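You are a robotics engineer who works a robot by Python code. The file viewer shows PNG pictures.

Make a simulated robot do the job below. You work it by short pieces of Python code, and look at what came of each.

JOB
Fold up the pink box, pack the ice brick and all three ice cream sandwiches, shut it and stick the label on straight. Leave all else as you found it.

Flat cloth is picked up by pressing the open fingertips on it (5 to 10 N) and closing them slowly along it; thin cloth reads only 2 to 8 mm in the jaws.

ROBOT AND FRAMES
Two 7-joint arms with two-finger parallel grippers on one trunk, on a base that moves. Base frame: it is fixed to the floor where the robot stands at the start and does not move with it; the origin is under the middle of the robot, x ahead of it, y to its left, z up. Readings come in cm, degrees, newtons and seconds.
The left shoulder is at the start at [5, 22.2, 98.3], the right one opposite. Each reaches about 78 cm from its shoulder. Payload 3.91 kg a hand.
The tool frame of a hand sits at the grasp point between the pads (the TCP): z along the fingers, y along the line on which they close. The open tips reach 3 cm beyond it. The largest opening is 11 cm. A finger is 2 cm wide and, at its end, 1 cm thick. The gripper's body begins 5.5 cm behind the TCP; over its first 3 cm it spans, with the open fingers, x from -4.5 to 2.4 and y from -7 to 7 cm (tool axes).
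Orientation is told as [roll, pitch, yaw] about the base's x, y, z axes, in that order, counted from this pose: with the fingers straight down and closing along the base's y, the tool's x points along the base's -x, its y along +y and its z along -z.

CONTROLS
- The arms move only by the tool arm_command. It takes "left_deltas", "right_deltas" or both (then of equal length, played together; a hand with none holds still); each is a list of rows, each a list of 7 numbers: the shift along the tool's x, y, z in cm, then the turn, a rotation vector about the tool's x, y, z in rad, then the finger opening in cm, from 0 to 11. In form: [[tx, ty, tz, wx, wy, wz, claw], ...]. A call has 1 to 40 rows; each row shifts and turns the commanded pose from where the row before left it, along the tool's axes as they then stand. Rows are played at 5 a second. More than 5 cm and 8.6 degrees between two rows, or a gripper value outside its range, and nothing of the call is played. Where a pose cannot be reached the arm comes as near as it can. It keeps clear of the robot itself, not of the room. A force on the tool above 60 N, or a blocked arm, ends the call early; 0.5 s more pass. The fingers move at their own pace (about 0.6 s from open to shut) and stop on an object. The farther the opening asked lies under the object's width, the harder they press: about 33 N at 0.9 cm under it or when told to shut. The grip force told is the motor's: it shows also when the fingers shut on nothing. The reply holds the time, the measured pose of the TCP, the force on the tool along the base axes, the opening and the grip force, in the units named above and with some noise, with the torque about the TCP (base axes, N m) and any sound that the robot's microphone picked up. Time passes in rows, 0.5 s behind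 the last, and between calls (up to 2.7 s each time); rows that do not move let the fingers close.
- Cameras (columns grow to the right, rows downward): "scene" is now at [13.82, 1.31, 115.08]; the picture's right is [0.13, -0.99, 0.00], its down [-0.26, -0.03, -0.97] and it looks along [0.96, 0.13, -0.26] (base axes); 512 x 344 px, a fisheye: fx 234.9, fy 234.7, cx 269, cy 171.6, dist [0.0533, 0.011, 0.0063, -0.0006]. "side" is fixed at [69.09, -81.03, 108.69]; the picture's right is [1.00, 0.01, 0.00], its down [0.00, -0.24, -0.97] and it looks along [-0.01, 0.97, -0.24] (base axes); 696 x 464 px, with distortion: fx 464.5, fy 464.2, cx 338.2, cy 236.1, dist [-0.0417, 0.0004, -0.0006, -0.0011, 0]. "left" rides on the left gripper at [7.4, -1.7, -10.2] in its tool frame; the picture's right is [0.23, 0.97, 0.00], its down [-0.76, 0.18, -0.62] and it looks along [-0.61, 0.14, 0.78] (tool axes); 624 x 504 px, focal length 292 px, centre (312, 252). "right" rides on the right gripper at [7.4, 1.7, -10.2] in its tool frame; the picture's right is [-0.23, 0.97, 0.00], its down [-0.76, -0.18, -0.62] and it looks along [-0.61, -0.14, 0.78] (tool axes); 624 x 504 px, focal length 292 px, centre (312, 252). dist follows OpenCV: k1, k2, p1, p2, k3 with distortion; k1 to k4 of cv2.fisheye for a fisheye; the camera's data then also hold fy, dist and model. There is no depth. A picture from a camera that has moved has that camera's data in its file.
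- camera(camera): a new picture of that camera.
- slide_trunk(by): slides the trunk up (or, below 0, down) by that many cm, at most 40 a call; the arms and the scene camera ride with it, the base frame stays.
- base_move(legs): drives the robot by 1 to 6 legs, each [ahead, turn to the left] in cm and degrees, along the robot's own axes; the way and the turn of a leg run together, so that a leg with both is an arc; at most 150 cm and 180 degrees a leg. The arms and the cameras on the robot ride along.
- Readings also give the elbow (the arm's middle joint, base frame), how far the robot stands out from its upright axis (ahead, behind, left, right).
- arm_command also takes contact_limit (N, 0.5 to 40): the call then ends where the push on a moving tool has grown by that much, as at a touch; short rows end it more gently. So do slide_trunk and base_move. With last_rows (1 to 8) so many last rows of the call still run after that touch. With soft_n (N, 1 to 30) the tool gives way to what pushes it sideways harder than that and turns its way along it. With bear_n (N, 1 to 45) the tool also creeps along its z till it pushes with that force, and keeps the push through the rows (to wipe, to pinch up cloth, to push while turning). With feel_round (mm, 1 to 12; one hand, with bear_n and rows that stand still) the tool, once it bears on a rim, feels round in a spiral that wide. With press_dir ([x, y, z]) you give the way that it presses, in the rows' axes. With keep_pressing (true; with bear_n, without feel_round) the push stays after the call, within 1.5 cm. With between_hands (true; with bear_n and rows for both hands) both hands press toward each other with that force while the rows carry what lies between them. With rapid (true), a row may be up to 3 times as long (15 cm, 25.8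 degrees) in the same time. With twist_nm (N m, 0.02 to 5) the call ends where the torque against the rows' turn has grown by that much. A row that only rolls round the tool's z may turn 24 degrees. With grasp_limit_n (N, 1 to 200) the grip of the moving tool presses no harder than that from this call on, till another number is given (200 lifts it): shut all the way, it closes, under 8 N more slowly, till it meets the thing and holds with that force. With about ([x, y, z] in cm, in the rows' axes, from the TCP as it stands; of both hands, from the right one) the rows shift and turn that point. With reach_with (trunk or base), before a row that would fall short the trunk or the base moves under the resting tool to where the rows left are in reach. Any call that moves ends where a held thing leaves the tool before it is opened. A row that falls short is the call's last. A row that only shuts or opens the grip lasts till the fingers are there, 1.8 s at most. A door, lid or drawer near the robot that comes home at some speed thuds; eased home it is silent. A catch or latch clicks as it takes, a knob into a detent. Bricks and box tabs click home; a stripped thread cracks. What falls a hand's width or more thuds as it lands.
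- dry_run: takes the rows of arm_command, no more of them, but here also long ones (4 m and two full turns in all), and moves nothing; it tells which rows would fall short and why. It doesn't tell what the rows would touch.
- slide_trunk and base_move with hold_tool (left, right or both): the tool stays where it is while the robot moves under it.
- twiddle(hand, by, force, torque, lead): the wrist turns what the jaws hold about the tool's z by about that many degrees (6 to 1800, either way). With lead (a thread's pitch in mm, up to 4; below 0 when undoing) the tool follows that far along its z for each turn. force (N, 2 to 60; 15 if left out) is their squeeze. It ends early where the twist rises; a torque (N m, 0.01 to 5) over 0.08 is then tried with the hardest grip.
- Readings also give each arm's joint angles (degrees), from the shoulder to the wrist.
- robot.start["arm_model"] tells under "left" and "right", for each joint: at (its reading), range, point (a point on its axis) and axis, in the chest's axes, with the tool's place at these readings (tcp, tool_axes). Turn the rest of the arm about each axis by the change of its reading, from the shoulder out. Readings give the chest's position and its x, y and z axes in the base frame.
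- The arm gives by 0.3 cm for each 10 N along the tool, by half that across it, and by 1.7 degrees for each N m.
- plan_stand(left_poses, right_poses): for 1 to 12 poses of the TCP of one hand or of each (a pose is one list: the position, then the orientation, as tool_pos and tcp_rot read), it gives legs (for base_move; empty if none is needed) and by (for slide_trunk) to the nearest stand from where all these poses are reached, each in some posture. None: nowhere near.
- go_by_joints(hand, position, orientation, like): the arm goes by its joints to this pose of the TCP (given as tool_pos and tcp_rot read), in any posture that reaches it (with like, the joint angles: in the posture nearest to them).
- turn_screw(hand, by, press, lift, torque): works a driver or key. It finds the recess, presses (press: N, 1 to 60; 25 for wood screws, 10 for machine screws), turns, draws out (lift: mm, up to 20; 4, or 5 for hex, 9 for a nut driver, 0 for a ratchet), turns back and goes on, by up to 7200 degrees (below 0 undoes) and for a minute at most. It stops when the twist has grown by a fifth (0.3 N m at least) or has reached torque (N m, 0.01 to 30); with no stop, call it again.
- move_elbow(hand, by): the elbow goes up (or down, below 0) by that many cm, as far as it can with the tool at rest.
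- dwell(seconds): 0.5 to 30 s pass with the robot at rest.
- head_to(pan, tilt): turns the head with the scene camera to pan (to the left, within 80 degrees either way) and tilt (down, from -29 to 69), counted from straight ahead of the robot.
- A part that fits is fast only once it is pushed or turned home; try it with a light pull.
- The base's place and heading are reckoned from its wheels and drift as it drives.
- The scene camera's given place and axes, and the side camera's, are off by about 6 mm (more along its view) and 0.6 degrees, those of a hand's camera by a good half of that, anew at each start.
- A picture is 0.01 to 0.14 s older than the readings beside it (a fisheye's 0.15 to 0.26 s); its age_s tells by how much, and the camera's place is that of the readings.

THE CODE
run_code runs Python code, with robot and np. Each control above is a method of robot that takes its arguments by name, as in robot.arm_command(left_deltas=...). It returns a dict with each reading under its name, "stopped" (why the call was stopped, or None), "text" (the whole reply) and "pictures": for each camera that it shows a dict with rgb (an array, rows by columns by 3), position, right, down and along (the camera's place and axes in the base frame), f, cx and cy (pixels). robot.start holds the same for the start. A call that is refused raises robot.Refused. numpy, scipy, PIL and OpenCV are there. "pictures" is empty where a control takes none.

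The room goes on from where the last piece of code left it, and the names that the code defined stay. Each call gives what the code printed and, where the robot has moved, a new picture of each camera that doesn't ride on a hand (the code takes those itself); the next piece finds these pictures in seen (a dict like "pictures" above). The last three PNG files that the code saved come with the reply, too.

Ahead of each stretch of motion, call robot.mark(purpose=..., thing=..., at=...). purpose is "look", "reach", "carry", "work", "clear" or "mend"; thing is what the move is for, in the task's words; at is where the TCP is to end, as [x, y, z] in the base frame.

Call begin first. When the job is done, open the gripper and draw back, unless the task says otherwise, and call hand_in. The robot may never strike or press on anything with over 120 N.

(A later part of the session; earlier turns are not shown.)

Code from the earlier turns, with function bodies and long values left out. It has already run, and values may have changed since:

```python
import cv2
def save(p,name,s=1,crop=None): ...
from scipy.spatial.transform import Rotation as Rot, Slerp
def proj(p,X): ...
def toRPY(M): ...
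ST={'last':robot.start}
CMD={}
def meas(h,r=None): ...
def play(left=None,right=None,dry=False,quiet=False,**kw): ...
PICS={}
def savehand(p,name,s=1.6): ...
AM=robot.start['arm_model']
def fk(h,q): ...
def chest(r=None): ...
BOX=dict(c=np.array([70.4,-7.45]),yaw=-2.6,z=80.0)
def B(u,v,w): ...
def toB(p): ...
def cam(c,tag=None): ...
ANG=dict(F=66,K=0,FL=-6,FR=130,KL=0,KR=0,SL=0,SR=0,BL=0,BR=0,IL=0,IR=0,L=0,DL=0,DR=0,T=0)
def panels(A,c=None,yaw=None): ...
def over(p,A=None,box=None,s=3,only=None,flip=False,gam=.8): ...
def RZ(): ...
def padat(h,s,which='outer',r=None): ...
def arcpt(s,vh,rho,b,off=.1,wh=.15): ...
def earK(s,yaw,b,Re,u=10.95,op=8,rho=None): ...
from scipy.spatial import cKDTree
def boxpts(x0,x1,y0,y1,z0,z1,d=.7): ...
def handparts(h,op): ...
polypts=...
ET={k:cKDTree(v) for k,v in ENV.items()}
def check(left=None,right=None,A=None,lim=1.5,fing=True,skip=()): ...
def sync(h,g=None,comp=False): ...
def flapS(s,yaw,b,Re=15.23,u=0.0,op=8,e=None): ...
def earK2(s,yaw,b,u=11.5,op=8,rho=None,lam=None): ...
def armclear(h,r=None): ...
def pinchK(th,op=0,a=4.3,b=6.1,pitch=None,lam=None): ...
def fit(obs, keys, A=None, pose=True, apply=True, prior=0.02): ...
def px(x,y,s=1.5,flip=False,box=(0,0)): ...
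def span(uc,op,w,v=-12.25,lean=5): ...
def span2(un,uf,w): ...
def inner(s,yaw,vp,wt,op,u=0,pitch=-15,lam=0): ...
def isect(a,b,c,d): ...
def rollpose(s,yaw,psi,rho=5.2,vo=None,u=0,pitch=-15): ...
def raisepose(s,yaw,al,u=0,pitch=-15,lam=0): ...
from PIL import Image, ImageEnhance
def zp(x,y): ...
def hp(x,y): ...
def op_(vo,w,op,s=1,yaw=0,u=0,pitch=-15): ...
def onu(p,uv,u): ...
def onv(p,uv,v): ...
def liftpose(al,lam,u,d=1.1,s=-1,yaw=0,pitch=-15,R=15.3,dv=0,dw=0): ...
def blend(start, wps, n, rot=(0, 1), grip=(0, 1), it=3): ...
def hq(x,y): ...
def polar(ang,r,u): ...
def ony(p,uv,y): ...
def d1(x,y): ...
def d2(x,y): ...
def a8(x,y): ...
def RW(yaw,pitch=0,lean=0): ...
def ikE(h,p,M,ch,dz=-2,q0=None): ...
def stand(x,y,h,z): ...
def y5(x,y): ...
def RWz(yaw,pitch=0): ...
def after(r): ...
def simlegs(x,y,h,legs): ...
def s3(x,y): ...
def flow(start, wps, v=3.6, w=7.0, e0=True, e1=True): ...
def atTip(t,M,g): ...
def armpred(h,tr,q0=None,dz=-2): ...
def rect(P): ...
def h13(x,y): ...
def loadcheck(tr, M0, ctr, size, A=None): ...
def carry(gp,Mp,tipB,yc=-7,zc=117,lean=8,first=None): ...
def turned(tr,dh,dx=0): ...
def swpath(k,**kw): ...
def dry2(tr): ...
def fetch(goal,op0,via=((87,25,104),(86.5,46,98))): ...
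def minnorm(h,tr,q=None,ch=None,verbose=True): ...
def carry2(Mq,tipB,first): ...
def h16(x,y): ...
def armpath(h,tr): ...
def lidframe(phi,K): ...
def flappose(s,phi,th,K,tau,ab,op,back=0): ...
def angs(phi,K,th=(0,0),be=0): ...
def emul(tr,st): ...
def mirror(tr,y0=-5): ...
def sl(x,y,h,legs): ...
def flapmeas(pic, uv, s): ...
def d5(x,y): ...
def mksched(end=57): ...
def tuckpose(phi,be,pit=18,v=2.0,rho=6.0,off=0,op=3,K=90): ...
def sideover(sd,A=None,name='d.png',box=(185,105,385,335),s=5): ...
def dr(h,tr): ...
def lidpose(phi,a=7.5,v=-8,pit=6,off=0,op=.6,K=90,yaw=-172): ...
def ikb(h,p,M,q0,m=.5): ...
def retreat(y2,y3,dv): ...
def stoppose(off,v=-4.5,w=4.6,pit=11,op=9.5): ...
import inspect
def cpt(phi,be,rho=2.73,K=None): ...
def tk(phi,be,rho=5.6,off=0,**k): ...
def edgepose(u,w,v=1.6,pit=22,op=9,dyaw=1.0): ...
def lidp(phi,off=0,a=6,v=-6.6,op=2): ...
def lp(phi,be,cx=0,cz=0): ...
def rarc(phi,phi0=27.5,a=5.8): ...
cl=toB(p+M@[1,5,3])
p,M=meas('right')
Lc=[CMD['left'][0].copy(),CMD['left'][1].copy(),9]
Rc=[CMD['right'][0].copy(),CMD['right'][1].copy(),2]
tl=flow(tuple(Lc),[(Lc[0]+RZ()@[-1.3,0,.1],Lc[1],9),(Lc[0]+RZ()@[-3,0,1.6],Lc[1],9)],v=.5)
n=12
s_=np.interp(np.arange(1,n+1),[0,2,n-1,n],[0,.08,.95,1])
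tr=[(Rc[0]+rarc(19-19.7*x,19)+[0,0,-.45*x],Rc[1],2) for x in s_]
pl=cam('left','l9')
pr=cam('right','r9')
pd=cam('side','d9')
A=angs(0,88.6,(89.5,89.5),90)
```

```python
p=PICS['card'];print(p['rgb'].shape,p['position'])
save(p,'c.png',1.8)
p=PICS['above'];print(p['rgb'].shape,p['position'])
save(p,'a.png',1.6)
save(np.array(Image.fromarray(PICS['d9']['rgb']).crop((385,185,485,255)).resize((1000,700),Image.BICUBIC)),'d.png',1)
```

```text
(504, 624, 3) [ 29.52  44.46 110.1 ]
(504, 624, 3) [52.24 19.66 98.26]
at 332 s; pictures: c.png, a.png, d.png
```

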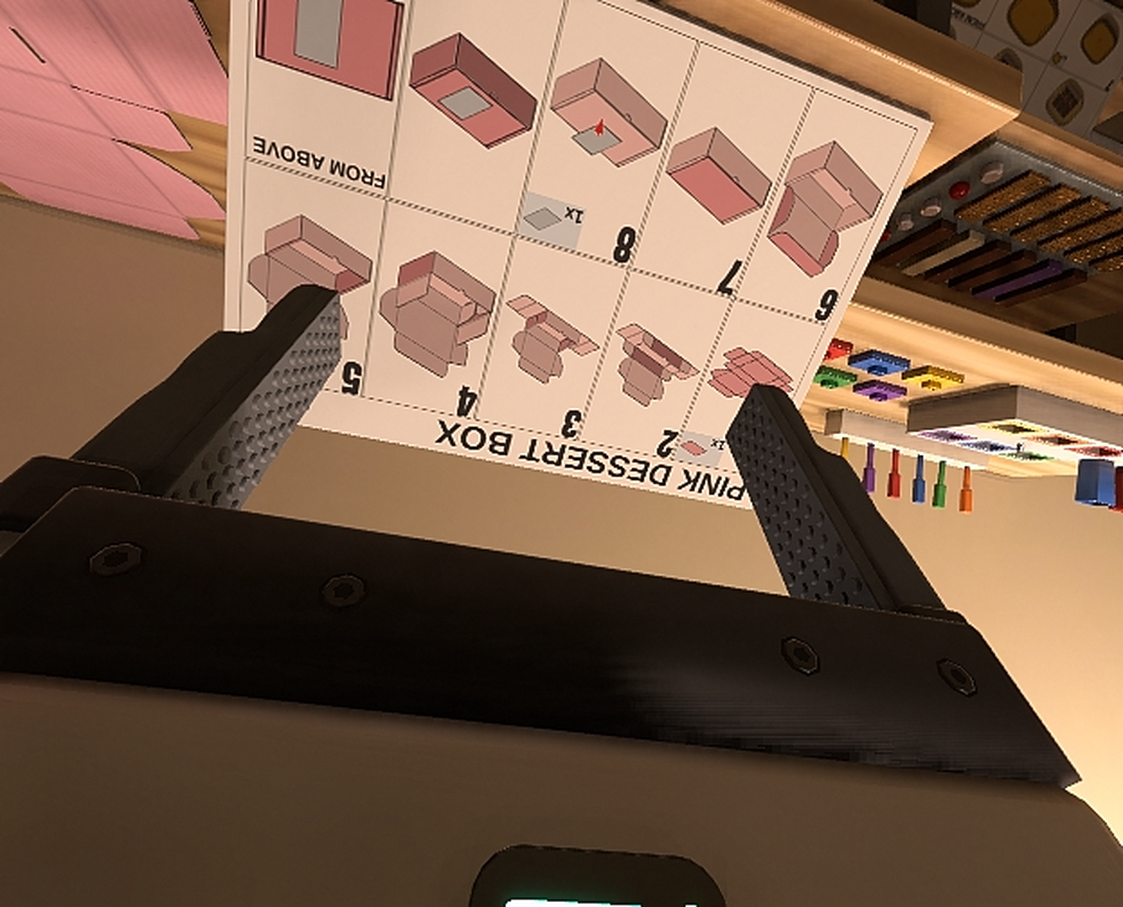

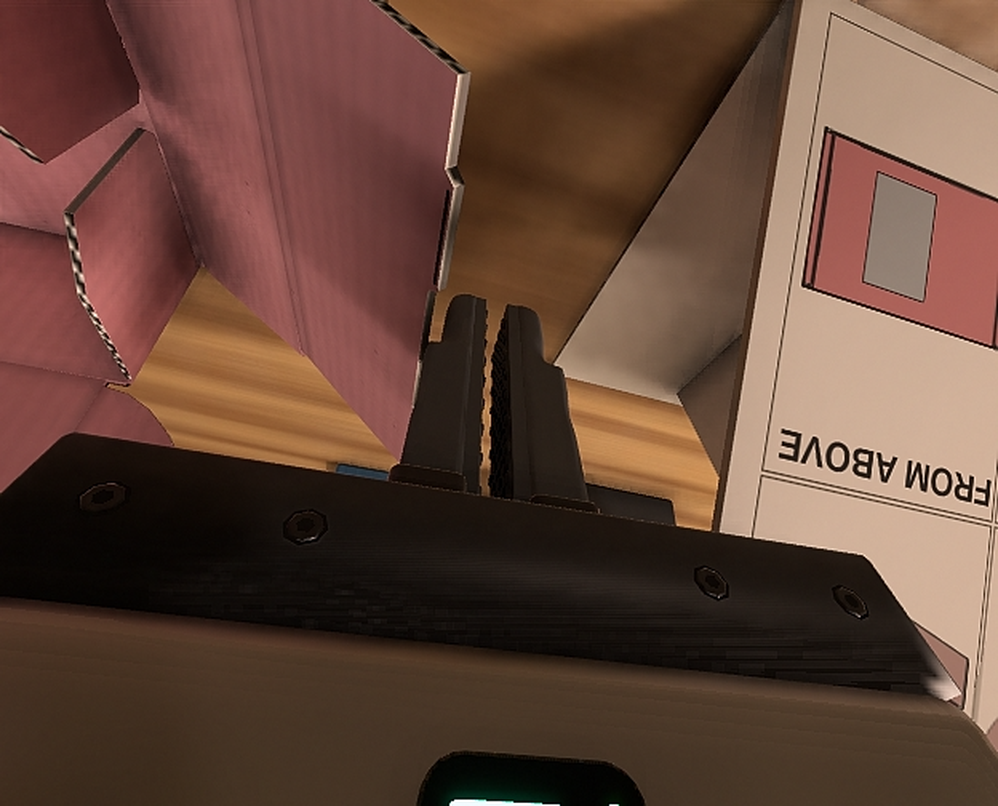

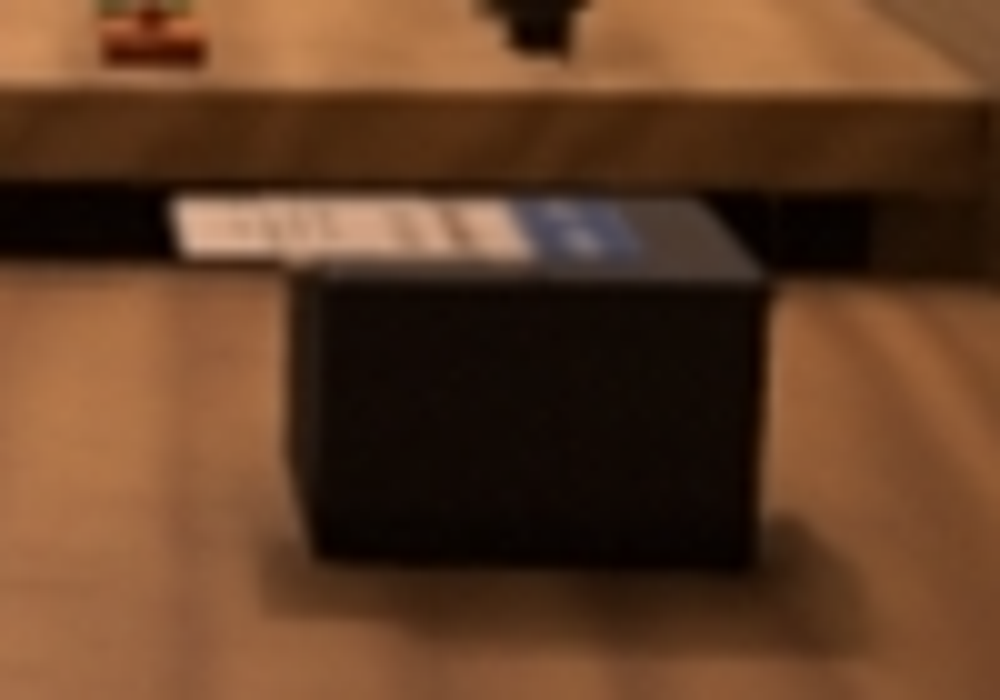

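```python
p=PICS['card']
# grid corners in the 1.8x picture
src=np.float32([[520,236],[734,299],[699,41],[567,0]])
src=np.float32([[247,158],[829,321],[917,127],[567,-3]])/1.8-.5
dst=np.float32([[5,0],[0,0],[0,1.55],[3,1.55]])*300+[20,20]
Hh=cv2.getPerspectiveTransform(src.astype(np.float32),dst.astype(np.float32))
im=cv2.warpPerspective(p['rgb'],Hh,(1560,520),flags=cv2.INTER_CUBIC)
save(im[:,560:],'c.png',1.2)
p=PICS['above']
src=np.float32([[825,128],[803,285],[997,347],[997,198]])/1.6-.5
save(np.ascontiguousarray(p['rgb'][::-1,::-1]),'a.png',6,crop=(0,270,140,440))
```

```text
at 332 s; pictures: c.png, a.png
```

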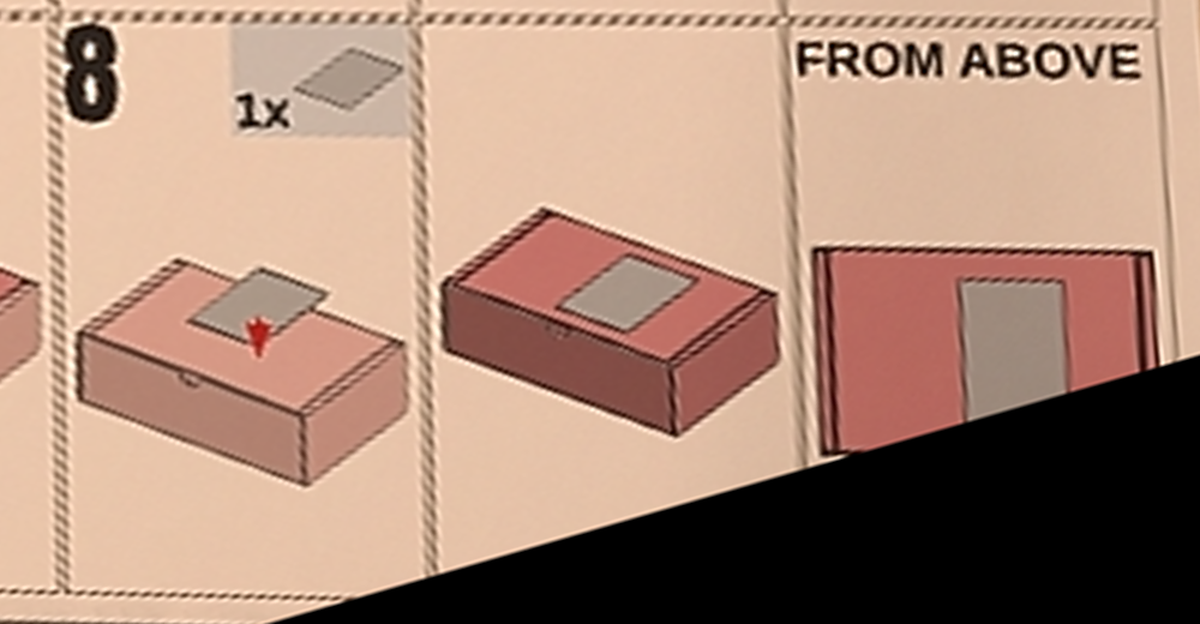

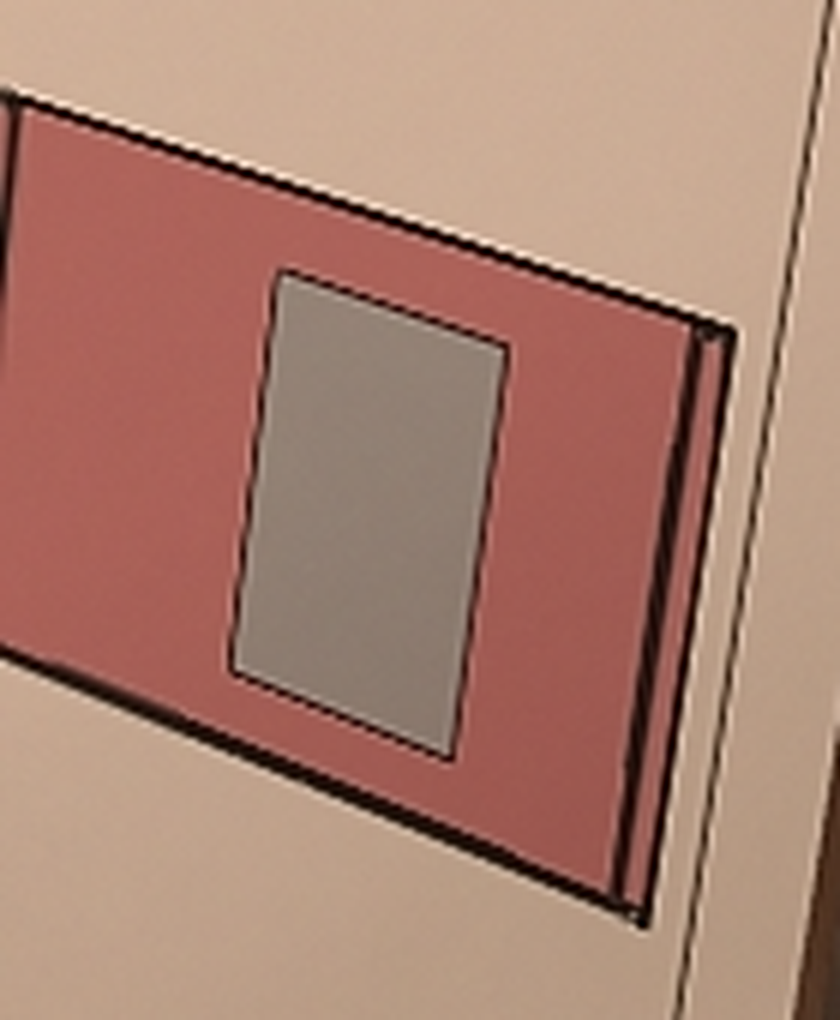

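```python
a,Bm,pts=fk('right',ST['last']['right_joint angles']);c,A=chest();print((pts@A.T+c).round(1),(A@a+c).round(1),np.linalg.norm(pts[5]-a),np.linalg.norm(pts[3]-pts[1]),np.linalg.norm(pts[5]-pts[3]))
print(AM['right']['range'])
def MH(a,tilt=8,roll=0):
    a_,t=np.radians([a,tilt]);z=np.array([np.cos(a_)*np.cos(t),np.sin(a_)*np.cos(t),-np.sin(t)]);x=np.array([np.sin(a_),-np.cos(a_),0]);y=np.cross(z,x)
    return np.array([x,y,z]).T@Rot.from_euler('z',roll,degrees=True).as_matrix()
def reachW(h,p,M,st):
    c,A=stand(*st);sh=c+A@fk(h,np.zeros(7))[2][1];return np.linalg.norm(p-M[:,2]*LW-sh)
LW=np.linalg.norm(pts[5]-a)
for a_ in(40,50,60):
    Mp=MH(a_,8);Pp=np.array([86.1,36,87.55])-3*Mp[:,2]
    Mq=Rot.from_euler('y',10,degrees=True).as_matrix()@MH(a_,0);Pq=B(-3.8,-4,9.3)-3*Mq[:,2]
    Ml=RW(180,15);Pl=B(4.5,-1.85,7.6)-3*Ml[:,2]
    print(a_,'wrist pick',(Pp-LW*Mp[:,2]).round(1),'place',(Pq-LW*Mq[:,2]).round(1))
    for st in[(16.8,-4.6,0.6,110.4),(16.8,-4.6,0.6,100),(22,-4.6,0.6,108),(26,-4.6,0.6,110.4),(16.8,-4.6,12,110.4),(16.8,-4.6,20,110.4),(22,-4,10,110.4),(22,-4,10,114)]:
        print('  ',st,[round(x,1) for x in(reachW('right',Pp,Mp,st),reachW('right',Pq,Mq,st),reachW('left',Pl,Ml,st))])
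```

```text
[[ 21.8 -20.1 110.4]
 [ 21.8 -26.6 110.4]
 [ 30.1 -29.  112.7]
 [ 50.1 -33.  117.4]
 [ 56.9 -26.8 115.3]
 [ 67.8 -11.6 109.3]
 [ 68.5 -11.7 103.9]] [ 70.1 -11.7  90.4] 18.999999844769654 29.831961571716718 28.876905830498107
[[-66.0, 170.0], [-23.0, 147.0], [-147.0, 147.0], [2.0, 144.0], [-164.0, 164.0], [-115.0, 115.0], [-172.0, 172.0]]
40 wrist pick [69.4 22.  90.6] place [ 46.9 -23.2  92.2]
   (16.8, -4.6, 0.6, 110.4) [np.float64(70.8), np.float64(31.0), np.float64(51.2)]
   (16.8, -4.6, 0.6, 100) [np.float64(68.6), np.float64(26.3), np.float64(51.9)]
   (22, -4.6, 0.6, 108) [np.float64(66.8), np.float64(25.5), np.float64(46.7)]
   (26, -4.6, 0.6, 110.4) [np.float64(65.0), np.float64(24.3), np.float64(43.4)]
   (16.8, -4.6, 12, 110.4) [np.float64(67.0), np.float64(27.6), np.float64(55.4)]
   (16.8, -4.6, 20, 110.4) [np.float64(64.1), np.float64(25.5), np.float64(58.1)]
   (22, -4, 10, 110.4) [np.float64(64.0), np.float64(24.4), np.float64(50.4)]
   (22, -4, 10, 114) [np.float64(65.2), np.float64(27.2), np.float64(50.7)]
50 wrist pick [72.1 19.3 90.6] place [ 49.6 -26.   91.8]
   (16.8, -4.6, 0.6, 110.4) [np.float64(70.9), np.float64(33.3), np.float64(51.2)]
   (16.8, -4.6, 0.6, 100) [np.float64(68.7), np.float64(28.8), np.float64(51.9)]
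   (22, -4.6, 0.6, 108) [np.float64(66.6), np.float64(27.6), np.float64(46.7)]
   (26, -4.6, 0.6, 110.4) [np.float64(64.7), np.float64(26.2), np.float64(43.4)]
   (16.8, -4.6, 12, 110.4) [np.float64(66.9), np.float64(29.8), np.float64(55.4)]
   (16.8, -4.6, 20, 110.4) [np.float64(64.0), np.float64(27.8), np.float64(58.1)]
   (22, -4, 10, 110.4) [np.float64(63.7), np.float64(26.5), np.float64(50.4)]
   (22, -4, 10, 114) [np.float64(65.0), np.float64(29.1), np.float64(50.7)]
60 wrist pick [75.2 17.1 90.6] place [ 52.7 -28.2  91.2]
   (16.8, -4.6, 0.6, 110.4) [np.float64(71.7), np.float64(36.2), np.float64(51.2)]
   (16.8, -4.6, 0.6, 100) [np.float64(69.6), np.float64(31.9), np.float64(51.9)]
   (22, -4.6, 0.6, 108) [np.float64(67.3), np.float64(30.5), np.float64(46.7)]
   (26, -4.6, 0.6, 110.4) [np.float64(65.2), np.float64(28.8), np.float64(43.4)]
   (16.8, -4.6, 12, 110.4) [np.float64(67.7), np.float64(32.7), np.float64(55.4)]
   (16.8, -4.6, 20, 110.4) [np.float64(64.7), np.float64(30.7), np.float64(58.1)]
   (22, -4, 10, 110.4) [np.float64(64.4), np.float64(29.3), np.float64(50.4)]
   (22, -4, 10, 114) [np.float64(65.6), np.float64(31.8), np.float64(50.7)]
at 332 s; pictures: none, as the robot has not moved
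```

```python
Rc=[CMD['right'][0].copy(),CMD['right'][1].copy(),2]
tr=flow(tuple(Rc),[(Rc[0]+[0,0,2.5],Rc[1],2),(Rc[0]+[.8,1.5,6.5],Rc[1],3)])
check(right=tr,A=angs(0,88.6,(89.5,89.5),90),fing=False)
robot.mark(purpose='clear',thing='pink box (lid)',at=[float(x) for x in tr[-1][0]])
r=play(right=tr)
pl=cam('left','l10');pr=cam('right','r10');pd=cam('side','d10');ps=cam('scene','s10')
A=angs(0,88.6,(89.5,89.5),90)
save(over(pl,A,s=1.6,only=['F','L'],flip=True),'l.png',1)
save(over(pr,A,s=1.6,only=['L','K'],flip=True),'r.png',1)
save(np.array(Image.fromarray(pd['rgb']).crop((205,155,405,335)).resize((1000,900),Image.BICUBIC)),'d.png',1)
```

```text
near: {}
t=333.7 stop=None
 L pos [54.98, -3.08, 92.69] rot [0.3, 22.0, 178.7] F [0.4, -0.3, 0.1] w 9.04 gf 0.1
 R pos [70.89, -10.21, 96.49] rot [0.1, 6.4, 177.4] F [-0.4, -0.1, 0.0] w 2.97 gf 0.1
  >right joints allow a turn about the tool's z of: [120.0, -230.0]
  >stops so far: 2, the hardest at 72 N
at 334 s; pictures: scene, side, l.png, r.png, d.png
```

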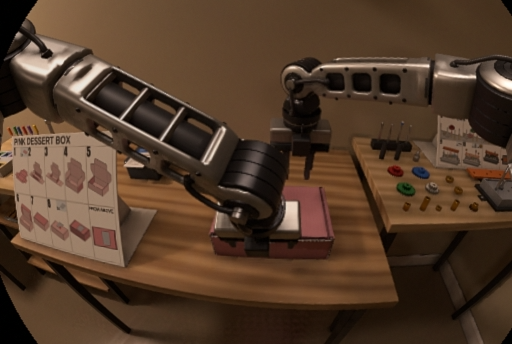

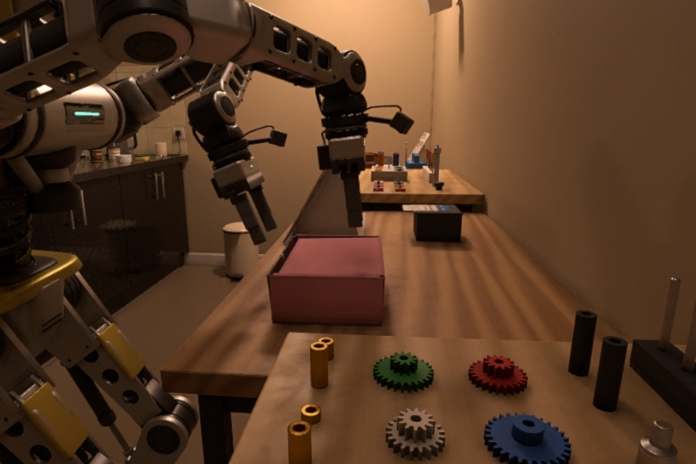

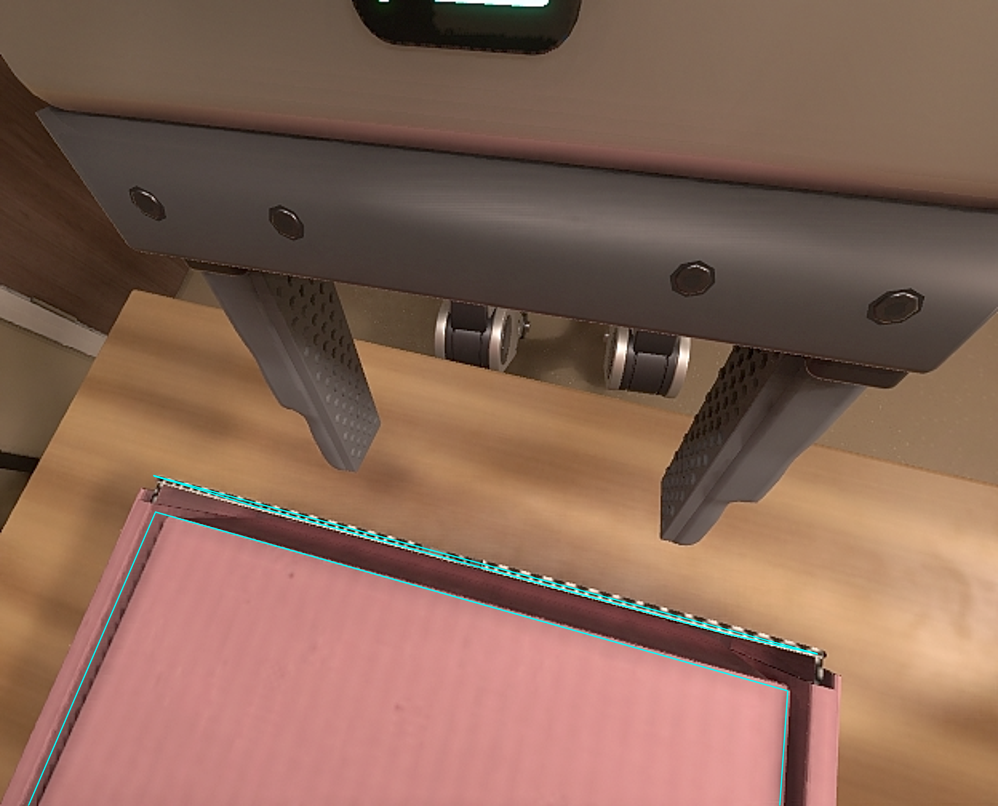

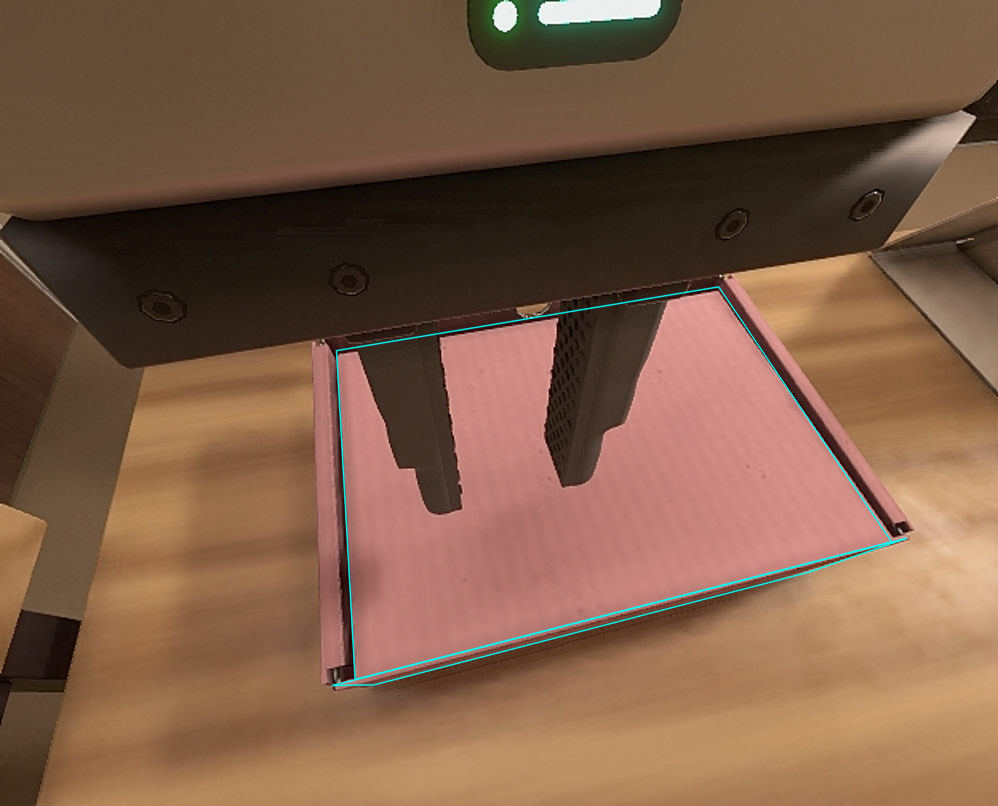

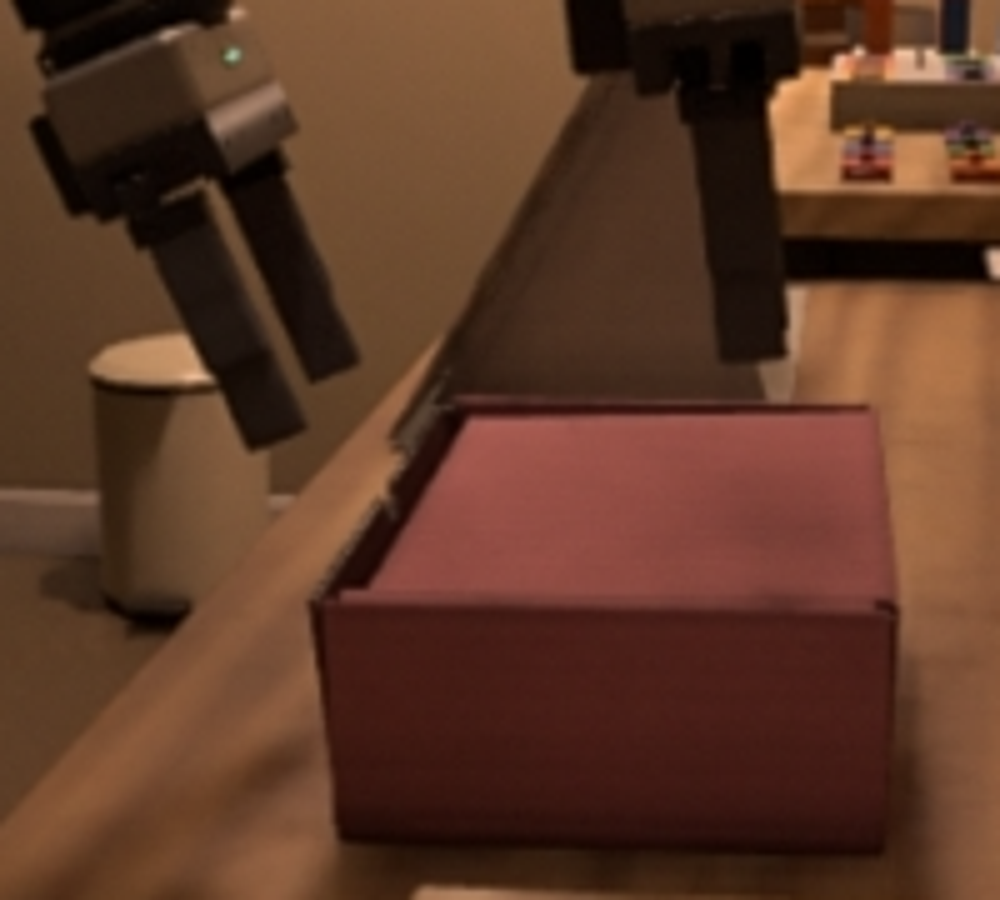

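```python
ANG.update(angs(-.5,88.6,(89.5,89.5),88))
obs=[(pl,h16(168,517),'L',1),(pl,h16(788,688),'L',2),(pl,h16(45,795),'L',0,1),(pl,h16(781,795),'L',2,3),
(pr,h16(355,681),'L',0),(pr,h16(894,541),'L',3),(pr,h16(720,290),'L',2),(pr,h16(337,354),'L',1)]
fit(obs,['L'])
print(BOX,180-ANG['K']-ANG['L'])
LAB=np.array([(83.5,34.2),(84.0,41.7),(95.2,41.0),(94.7,33.5)])+[.6,0];LAB=np.c_[LAB,np.full(4,87.55)]
cand=[]
for k,p in PICS.items():
    uv=proj(p,LAB);h,w=p['rgb'].shape[:2]
    d=LAB.mean(0)-p['position']
    if np.isfinite(uv).all() and (uv>0).all() and (uv[:,0]<w).all() and (uv[:,1]<h).all() and d@p['along']>0: cand.append((round(float(np.linalg.norm(d)),0),k,uv.mean(0).round(0)))
print(sorted(cand,key=lambda x:x[0])[:25])
ST48=(16.8,-4.6,48.6,110.4)
Mp=MH(50,8);TIP=np.array([86.0,36.0,87.55])
for st in[(16.8,-4.6,44,110.4),ST48,(16.8,-4.6,53,110.4)]:
    print(st,reachW('right',TIP-3*Mp[:,2],Mp,st),ikE('right',TIP-3*Mp[:,2],Mp,stand(*st),dz=0))
print(ikE('right',CMD['right'][0],CMD['right'][1],stand(*ST48),dz=5,q0=ST['last']['right_joint angles']))
```

```text
fit [67.49 -5.16 -2.46 92.54] res [ 1.9  1.7  0.4 -0.4  1.2  0.  -3.1  0.8 -0.5 -0.1  0.7 -0.5 -2.5 -0.6]
{'c': array([67.49, -5.16]), 'yaw': -2.459976883648119, 'z': 80.0} -1.1442383403448417
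[(24.0, 'R69', array([385., 134.])), (41.0, 'L83', array([ 78., 368.])), (43.0, 'above', array([387., 364.])), (43.0, 'R64', array([425., 198.])), (49.0, 'L52', array([502., 446.])), (49.0, 'L53', array([504., 450.])), (49.0, 'L54', array([503., 450.])), (50.0, 'L50', array([498., 429.])), (50.0, 'L51', array([508., 449.])), (53.0, 'L62', array([364., 305.])), (65.0, 'card', array([250., 168.])), (66.0, 'S64', array([265., 146.])), (66.0, 'S67', array([236., 149.])), (68.0, 'S63', array([415., 189.])), (77.0, 'sc4', array([116., 140.])), (81.0, 'S50', array([134., 124.])), (81.0, 'S62', array([134., 124.])), (82.0, 'S82', array([142., 157.])), (82.0, 'S86', array([142., 157.])), (82.0, 'S87', array([142., 157.])), (82.0, 'S90', array([142., 157.])), (82.0, 'S91', array([142., 157.])), (82.0, 'S92', array([142., 157.])), (82.0, 's0', array([142., 157.])), (82.0, 's10', array([142., 157.]))]
(16.8, -4.6, 44, 110.4) 55.00865282696807 (np.float64(0.0), array([  88.,   13., -145.,   49.,  -21.,  -34.,   70.]), array([ 61.,  -1., 108.]), 12.7)
(16.8, -4.6, 48.6, 110.4) 53.35765894375408 (np.float64(0.0), array([  91.,   21., -145.,   57.,  -21.,  -38.,   67.]), array([ 63.,  -1., 109.]), 12.7)
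(16.8, -4.6, 53, 110.4) 51.82691065796529 (np.float64(0.0), array([  93.,   28., -145.,   64.,  -21.,  -42.,   65.]), array([ 64.,  -1., 110.]), 12.7)
(np.float64(0.0), array([ 43., 103., -39., 120., -86.,  87.,  73.]), array([ 57., -37., 115.]), 39.4)
at 334 s; pictures: none, as the robot has not moved
```

```python
def armsim(h,tr,q,ch,every=2):
    o=minnorm(h,tr,q=q,ch=ch,verbose=False);c,A=ch
    bx=cKDTree(np.concatenate([polypts(P) for k,P in panels(ANG).items() if k in('L','F','K','SL','SR')]))
    for i,(qq,el,cl) in enumerate(o):
        a,Bm,pts=fk(h,qq);pts=pts@A.T+c;seg=np.concatenate([np.linspace(pts[1],pts[3],15),np.linspace(pts[3],pts[4],5),np.linspace(pts[4],pts[5],12)])
        if i%every==0 or i==len(o)-1: print(i,qq,el,'card',cl,'box',round(float(bx.query(seg)[0].min()),1),'err',round(float(np.linalg.norm(A@a+c-tr[i][0])),1))
    return o[-1][0]
q=np.array(ST['last']['right_joint angles'],float)
for hd in np.linspace(.6,46.6,16):
    q=minnorm('right',[tuple(CMD['right'])],q=q,ch=stand(16.8,-4.6,hd,110.4),verbose=False)[0][0]
print(q)
ch=stand(16.8,-4.6,46.6,110.4)
Mp=MH(50,8);PRE=atTip(TIP-6*Mp[:,2]+[0,0,4],MH(50,14),3)
w=[(np.array([74,3,97.]),None,None),PRE,atTip(TIP-2.5*Mp[:,2],Mp,3),atTip(TIP,Mp,3)]
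tr=flow(tuple(CMD['right']),w)
qe=armsim('right',tr,q,ch)
```

```text
[ 141.   95. -128.  119.  -94.  101.   74.]
0 [ 141.   94. -128.  119.  -94.   99.   75.] [ 58. -36. 109.] card 39.1 box 25.7 err 0.4
2 [ 140.   89. -131.  117.  -93.   86.   83.] [ 60. -35. 111.] card 36.9 box 26.0 err 0.5
4 [ 136.   81. -133.  116.  -95.   66.   94.] [ 61. -32. 114.] card 33.5 box 26.4 err 0.3
6 [ 129.   71. -133.  113. -104.   48.  112.] [ 63. -29. 116.] card 29.1 box 24.5 err 0.4
8 [ 119.   61. -130.  107. -125.   35.  139.] [ 65. -23. 117.] card 24.0 box 21.3 err 0.5
10 [ 102.   52. -119.   98. -154.   34.  168.] [ 66. -18. 114.] card 18.5 box 16.4 err 0.4
12 [  70.   44.  -82.   86. -162.   38.  170.] [ 65. -14. 103.] card 13.8 box 12.2 err 3.1
14 [  46.   27.  -47.   70. -162.   27.  155.] [ 59. -10.  93.] card 12.2 box 4.2 err 5.8
16 [  42.    6.   -9.   54. -162.   14.   91.] [53. -3. 90.] card 12.7 box 1.3 err 1.0
at 334 s; pictures: none, as the robot has not moved
```

```python
LEG=[6,35]
c0,A0=chest();st0=(c0[0],c0[1],np.degrees(np.arctan2(A0[1,0],A0[0,0])),c0[2])
e=sl(*st0[:3],[LEG]);st1=(*e,st0[3]);print(np.round(st0,1),np.round(st1,1))
def ride(pose,sa,sb):
    ca,Aa=stand(*sa);cb,Ab=stand(*sb);R_=Ab@Aa.T;return (cb+R_@(pose[0]-ca),R_@pose[1],pose[2])
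Mp=MH(50,8)
PRE=atTip(TIP-7*np.array([np.cos(np.radians(50)),np.sin(np.radians(50)),0])+[0,0,8],MH(50,18),3)
PT=ride(PRE,st1,st0);print('pre-turn',PT[0].round(1),np.round(toRPY(PT[1]),1))
for dz in(0,-2,-4):
    print(dz,ikE('right',PT[0],PT[1],chest(),dz=dz,q0=[91,21,-140,57,-25,-38,67]),ikE('right',TIP-3*Mp[:,2],Mp,stand(*st1),dz=dz,q0=[91,21,-140,57,-25,-38,67]))
qT=ikE('right',PT[0],PT[1],chest(),dz=1,q0=[91,21,-140,57,-25,-38,67])[1];q0=np.array(ST['last']['right_joint angles']);print(q0,qT)
trj=[]
for s in np.linspace(0,1,12):
    a,Bm,pts=fk('right',q0+s*(qT-q0));trj.append((A0@a+c0,A0@Bm,3));print((A0@(a+3*Bm[:,2])+c0).round(1),end=' ')
print();check(right=trj,lim=4)
sw=[(*sl(*st0[:3],[[LEG[0]*s,LEG[1]*s]]),st0[3]) for s in np.linspace(0,1.08,16)]
check(right=[ride(PT,st0,s) for s in sw],left=[ride(tuple(CMD['left']),st0,s) for s in sw],lim=6)
tr=flow(PRE,[atTip(TIP-3.5*Mp[:,2]+[0,0,.5],Mp,3),atTip(TIP,Mp,3)])
qe=armsim('right',tr,qT,stand(*st1))
check(right=tr,left=[ride(tuple(CMD['left']),st0,st1)],lim=4)
```

```text
[ 16.6  -4.6   0.7 110.4] [ 22.2  -2.7  35.7 110.4]
pre-turn [ 81.5 -12.   96.5] [-72.   0. 105.]
0 (np.float64(0.0), array([  91.,   30., -107.,   90.,   10.,  -43.,    5.]), array([ 49., -40., 110.]), 45.0) (np.float64(0.0), array([  91.,    4., -145.,   57.,  -15.,  -40.,   64.]), array([ 64.,  -1., 109.]), 12.7)
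-2 (np.float64(0.0), array([  86.,   31., -100.,   90.,   10.,  -44.,   -1.]), array([ 48., -40., 108.]), 45.0) (np.float64(0.0), array([  89.,    6., -139.,   57.,  -17.,  -39.,   59.]), array([ 64.,  -2., 108.]), 12.7)
-4 (np.float64(0.0), array([ 82.,  32., -93.,  90.,  11., -45.,  -7.]), array([ 48., -40., 106.]), 45.0) (np.float64(0.0), array([  85.,   10., -127.,   57.,  -21.,  -37.,   50.]), array([ 65.,  -4., 106.]), 12.7)
[ 109.8   13.4 -113.3   71.1  -70.8   76.3   55.9] [  94.   30. -110.   90.   10.  -43.    8.]
[ 71.1 -10.3  93.5] [70.6 -5.9 92.7] [70.4 -1.9 93.1] [70.7  1.3 94.4] [71.7  3.6 96.2] [73.4  4.7 98.1] [75.6  4.5 99.8] [ 78.1   3.1 101. ] [ 80.6   0.6 101.2] [ 82.8  -2.9 100.5] [84.3 -7.2 98.8] [ 84.7 -11.8  96.3] 
near: {'left fing-F': (3.4, 11)}
near: {'left fing-F': (2.7, 8), 'left fing-L': (3.3, 5), 'left fing-T': (3.3, 5), 'left fing-BL': (2.8, 8), 'left fing-IL': (2.8, 8), 'right body-K': (4.2, 0), 'right body-KR': (4.6, 0), 'right body-L': (4.1, 0), 'right body-DR': (4.2, 0), 'right body-SR': (4.2, 0), 'right body-BR': (4.0, 0), 'right body-IR': (4.0, 0), 'left fing-FL': (3.0, 9), 'left fing-DL': (3.7, 8), 'left fing-SL': (2.8, 9), 'right body-KL': (4.4, 7), 'right body-DL': (4.2, 7), 'right body-SL': (4.0, 7), 'right body-BL': (4.0, 7), 'right body-IL': (4.0, 7), 'right body-card': (1.3, 15), 'right wrist-card': (2.7, 15)}
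0 [  92.   29. -110.   90.    7.  -43.   10.] [ 69. -13. 111.] card 13.6 box 15.6 err 0.7
2 [  80.   26. -106.   80.  -12.  -42.   20.] [ 68. -11. 105.] card 13.4 box 9.5 err 0.4
4 [  74.   17. -103.   61.  -26.  -34.   29.] [ 66.  -7. 102.] card 12.8 box 7.6 err 0.5
5 [  74.   15. -103.   57.  -27.  -32.   30.] [ 65.  -6. 102.] card 12.7 box 7.8 err 0.6
near: {'right fing-printer': (1.0, 5), 'right body-table': (1.8, 5), 'right body-card': (2.5, 5)}
at 334 s; pictures: none, as the robot has not moved
```

```python
AZ=55;Mp=MH(AZ,8);ax=np.array([np.cos(np.radians(AZ)),np.sin(np.radians(AZ)),0])
PRE=atTip(TIP-7*ax+[0,0,6],MH(AZ,17),3)
q=np.array(ST['last']['right_joint angles'],float)
for s in sw[:15]:
    q=minnorm('right',[tuple(CMD['right'])],q=q,ch=stand(*s),verbose=False)[0][0]
print('hold',q,(fk('right',q)[2][3]@stand(*st1)[1].T+stand(*st1)[0]).round(0))
c1,A1=stand(*st1)
for dz in(4,1):
    qT=ikE('right',PRE[0],PRE[1],(c1,A1),dz=dz,q0=[91,21,-130,57,-25,-38,50])[1];print(qT)
    trj=[]
    for s in np.linspace(0,1,12):
        a,Bm,pts=fk('right',q+s*(qT-q));trj.append((A1@a+c1,A1@Bm,3));print((A1@(a+3*Bm[:,2])+c1).round(0),end=' ')
    print();check(right=trj,left=[ride(tuple(CMD['left']),st0,st1)],lim=5)
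P=ET['card'].data;print(len(P),P[(P[:,1]<29)&(P[:,0]>70)][:, [0,2]].round(0)[::6].tolist())
```

```text
hold [ 134.   81. -126.  125.  -88.   91.   81.] [ 61. -38. 114.]
[ 101.   27. -127.   88.   -3.  -35.   30.]
[ 71. -11.  94.] [70. -6. 93.] [69. -0. 93.] [69.  5. 94.] [69. 10. 95.] [69. 15. 95.] [70. 19. 96.] [72. 23. 97.] [75. 26. 97.] [77. 28. 96.] [80. 30. 95.] [82. 30. 94.] 
near: {}
[  94.   31. -116.   88.    0.  -35.   17.]
[ 71. -11.  94.] [70. -5. 93.] [69.  0. 94.] [69.  5. 94.] [68. 11. 96.] [69. 16. 97.] [70. 20. 98.] [72. 24. 99.] [75. 27. 99.] [78. 29. 98.] [80. 30. 96.] [83. 30. 94.] 
near: {'right fing-card': (4.5, 7)}
3309 [[70.0, 105.0], [71.0, 106.0], [72.0, 80.0], [70.0, 80.0], [74.0, 80.0]]
at 334 s; pictures: none, as the robot has not moved
```

```python
BOX0=dict(c=BOX['c'].copy(),yaw=BOX['yaw'])
robot.mark(purpose='reach',thing='label',at=[float(x) for x in PRE[0]])
r=robot.base_move(legs=[LEG],hold_tool='right');after(r)
print(r['right_joint angles'],r['right_elbow'],r['left_elbow'])
pr=cam('right','r11');pl=cam('left','l11')
save(over(pr,s=1.6,only=['L','K'],flip=True),'r.png',1)
savehand(pl,'l.png')
```

```text
t=339.4 stop=None
 L pos [52.64, 20.89, 92.53] rot [0.5, 21.9, -145.8] F [0.3, -0.1, -0.8] w 9.04 gf 0.0
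 R pos [70.89, -9.68, 96.5] rot [0.0, 6.7, 177.9] F [0.3, 0.6, 0.2] w 2.97 gf 0.1
  >stops so far: 2, the hardest at 72 N
['trunk travel left (down, up): [-34.8, 13.5]', 'robot x, y, heading: [22.05, -2.65, 36.6]', 'stands out: [43.5, 29.3, 33.3, 57.9]', 'chest position: [22.25, -2.56, 110.56]']
[134.6, 79.7, -127.9, 124.8, -87.1, 89.8, 80.9] [61.26, -37.78, 114.48] [31.75, 37.26, 124.56]
at 339 s; pictures: scene, side, r.png, l.png
```

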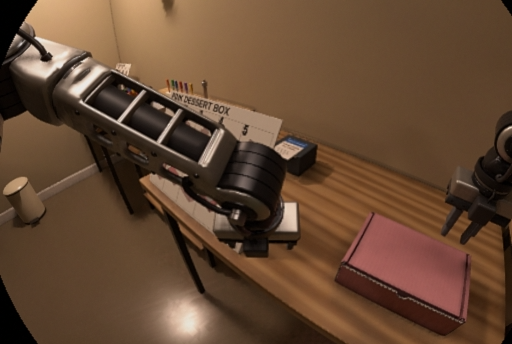

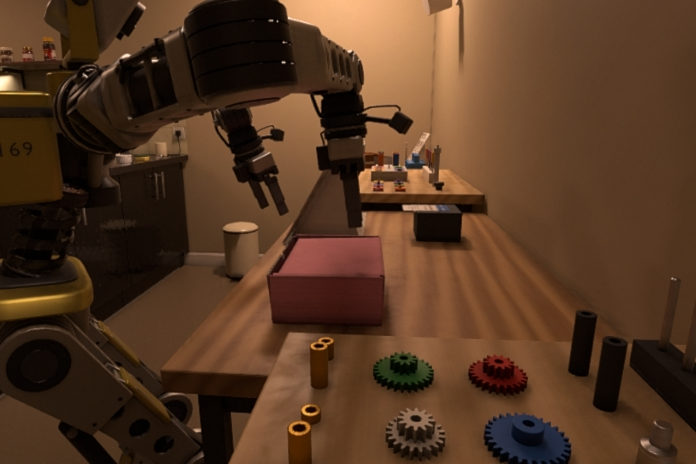

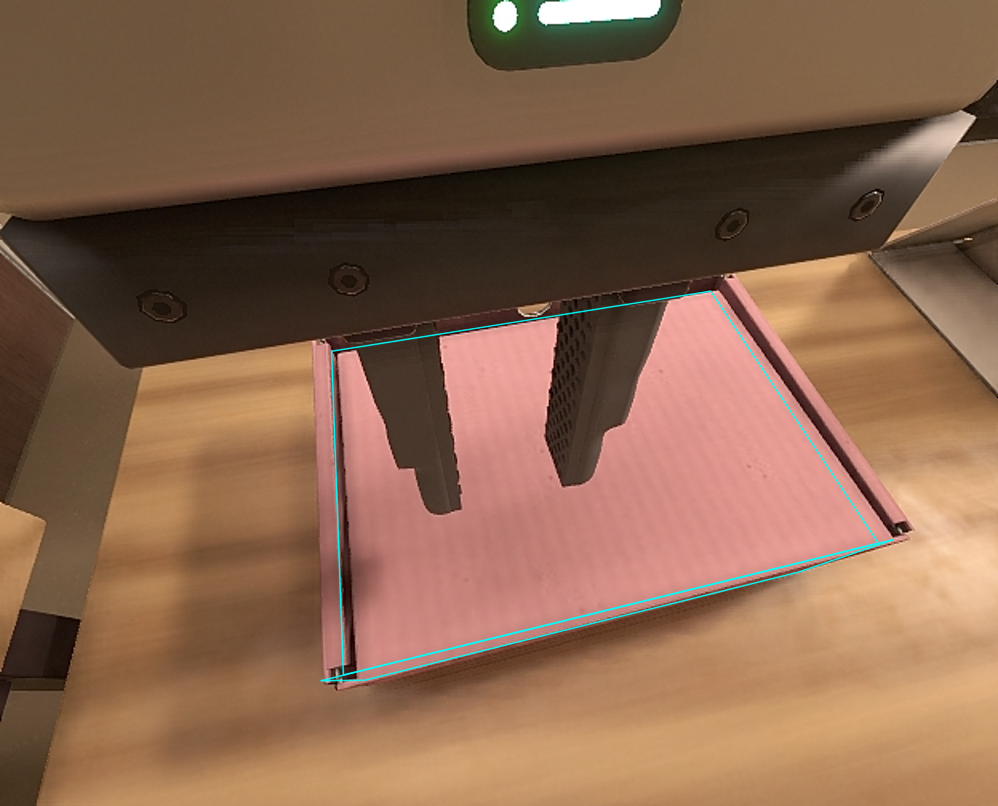

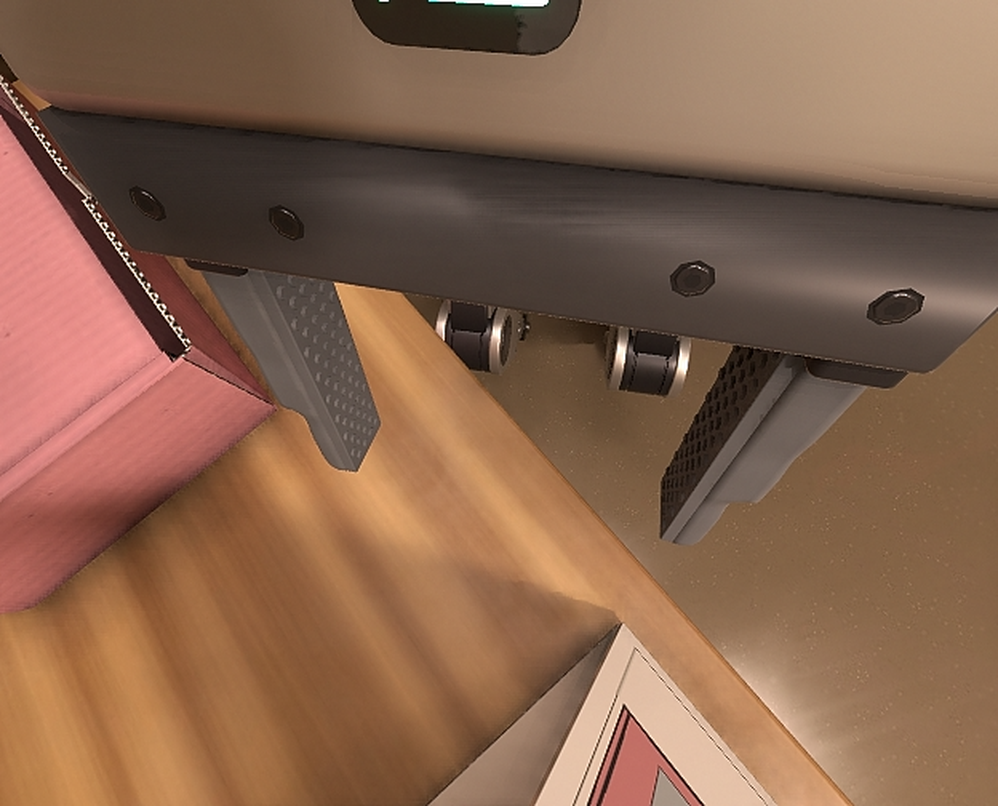

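```python
def drift(P,p0,p1,d):
    R_=Rot.from_euler('z',d,degrees=True).as_matrix();P=np.array(P,float);o=(P-np.r_[p0,0])@R_.T+np.r_[p1,0];return o
D=([70.89,-10.21],[70.89,-9.68],.55)
BOX['c']=drift(np.r_[BOX0['c'],0],*D)[:2];BOX['yaw']=BOX0['yaw']+.55;print(BOX)
LAB1=drift(LAB,*D);print(LAB1)
ps=cam('scene','s11')
bx=(255,120,335,185);s=12
im=np.array(Image.fromarray(ps['rgb']).crop(bx).resize(((bx[2]-bx[0])*s,(bx[3]-bx[1])*s),Image.BICUBIC));im=(255*(im/255.)**.7).astype(np.uint8)
uv=(proj(ps,LAB1)-bx[:2]+.5)*s;cv2.polylines(im,[uv.astype(np.int32)],True,(0,255,255),1)
save(im,'s.png',1)
save(over(ps,box=(325,200,485,344),s=6,only=['L','F']),'s2.png',1)
p=PICS['R69'];save(p,'r.png',1.6);print(p['position'])
```

```text
{'c': array([67.44, -4.66]), 'yaw': -1.9099768836481188, 'z': 80.0}
[[83.67 34.85 87.55]
 [84.1  42.36 87.55]
 [95.31 41.77 87.55]
 [94.88 34.26 87.55]]
[ 92.54  46.47 109.48]
at 339 s; pictures: s.png, s2.png, r.png
```

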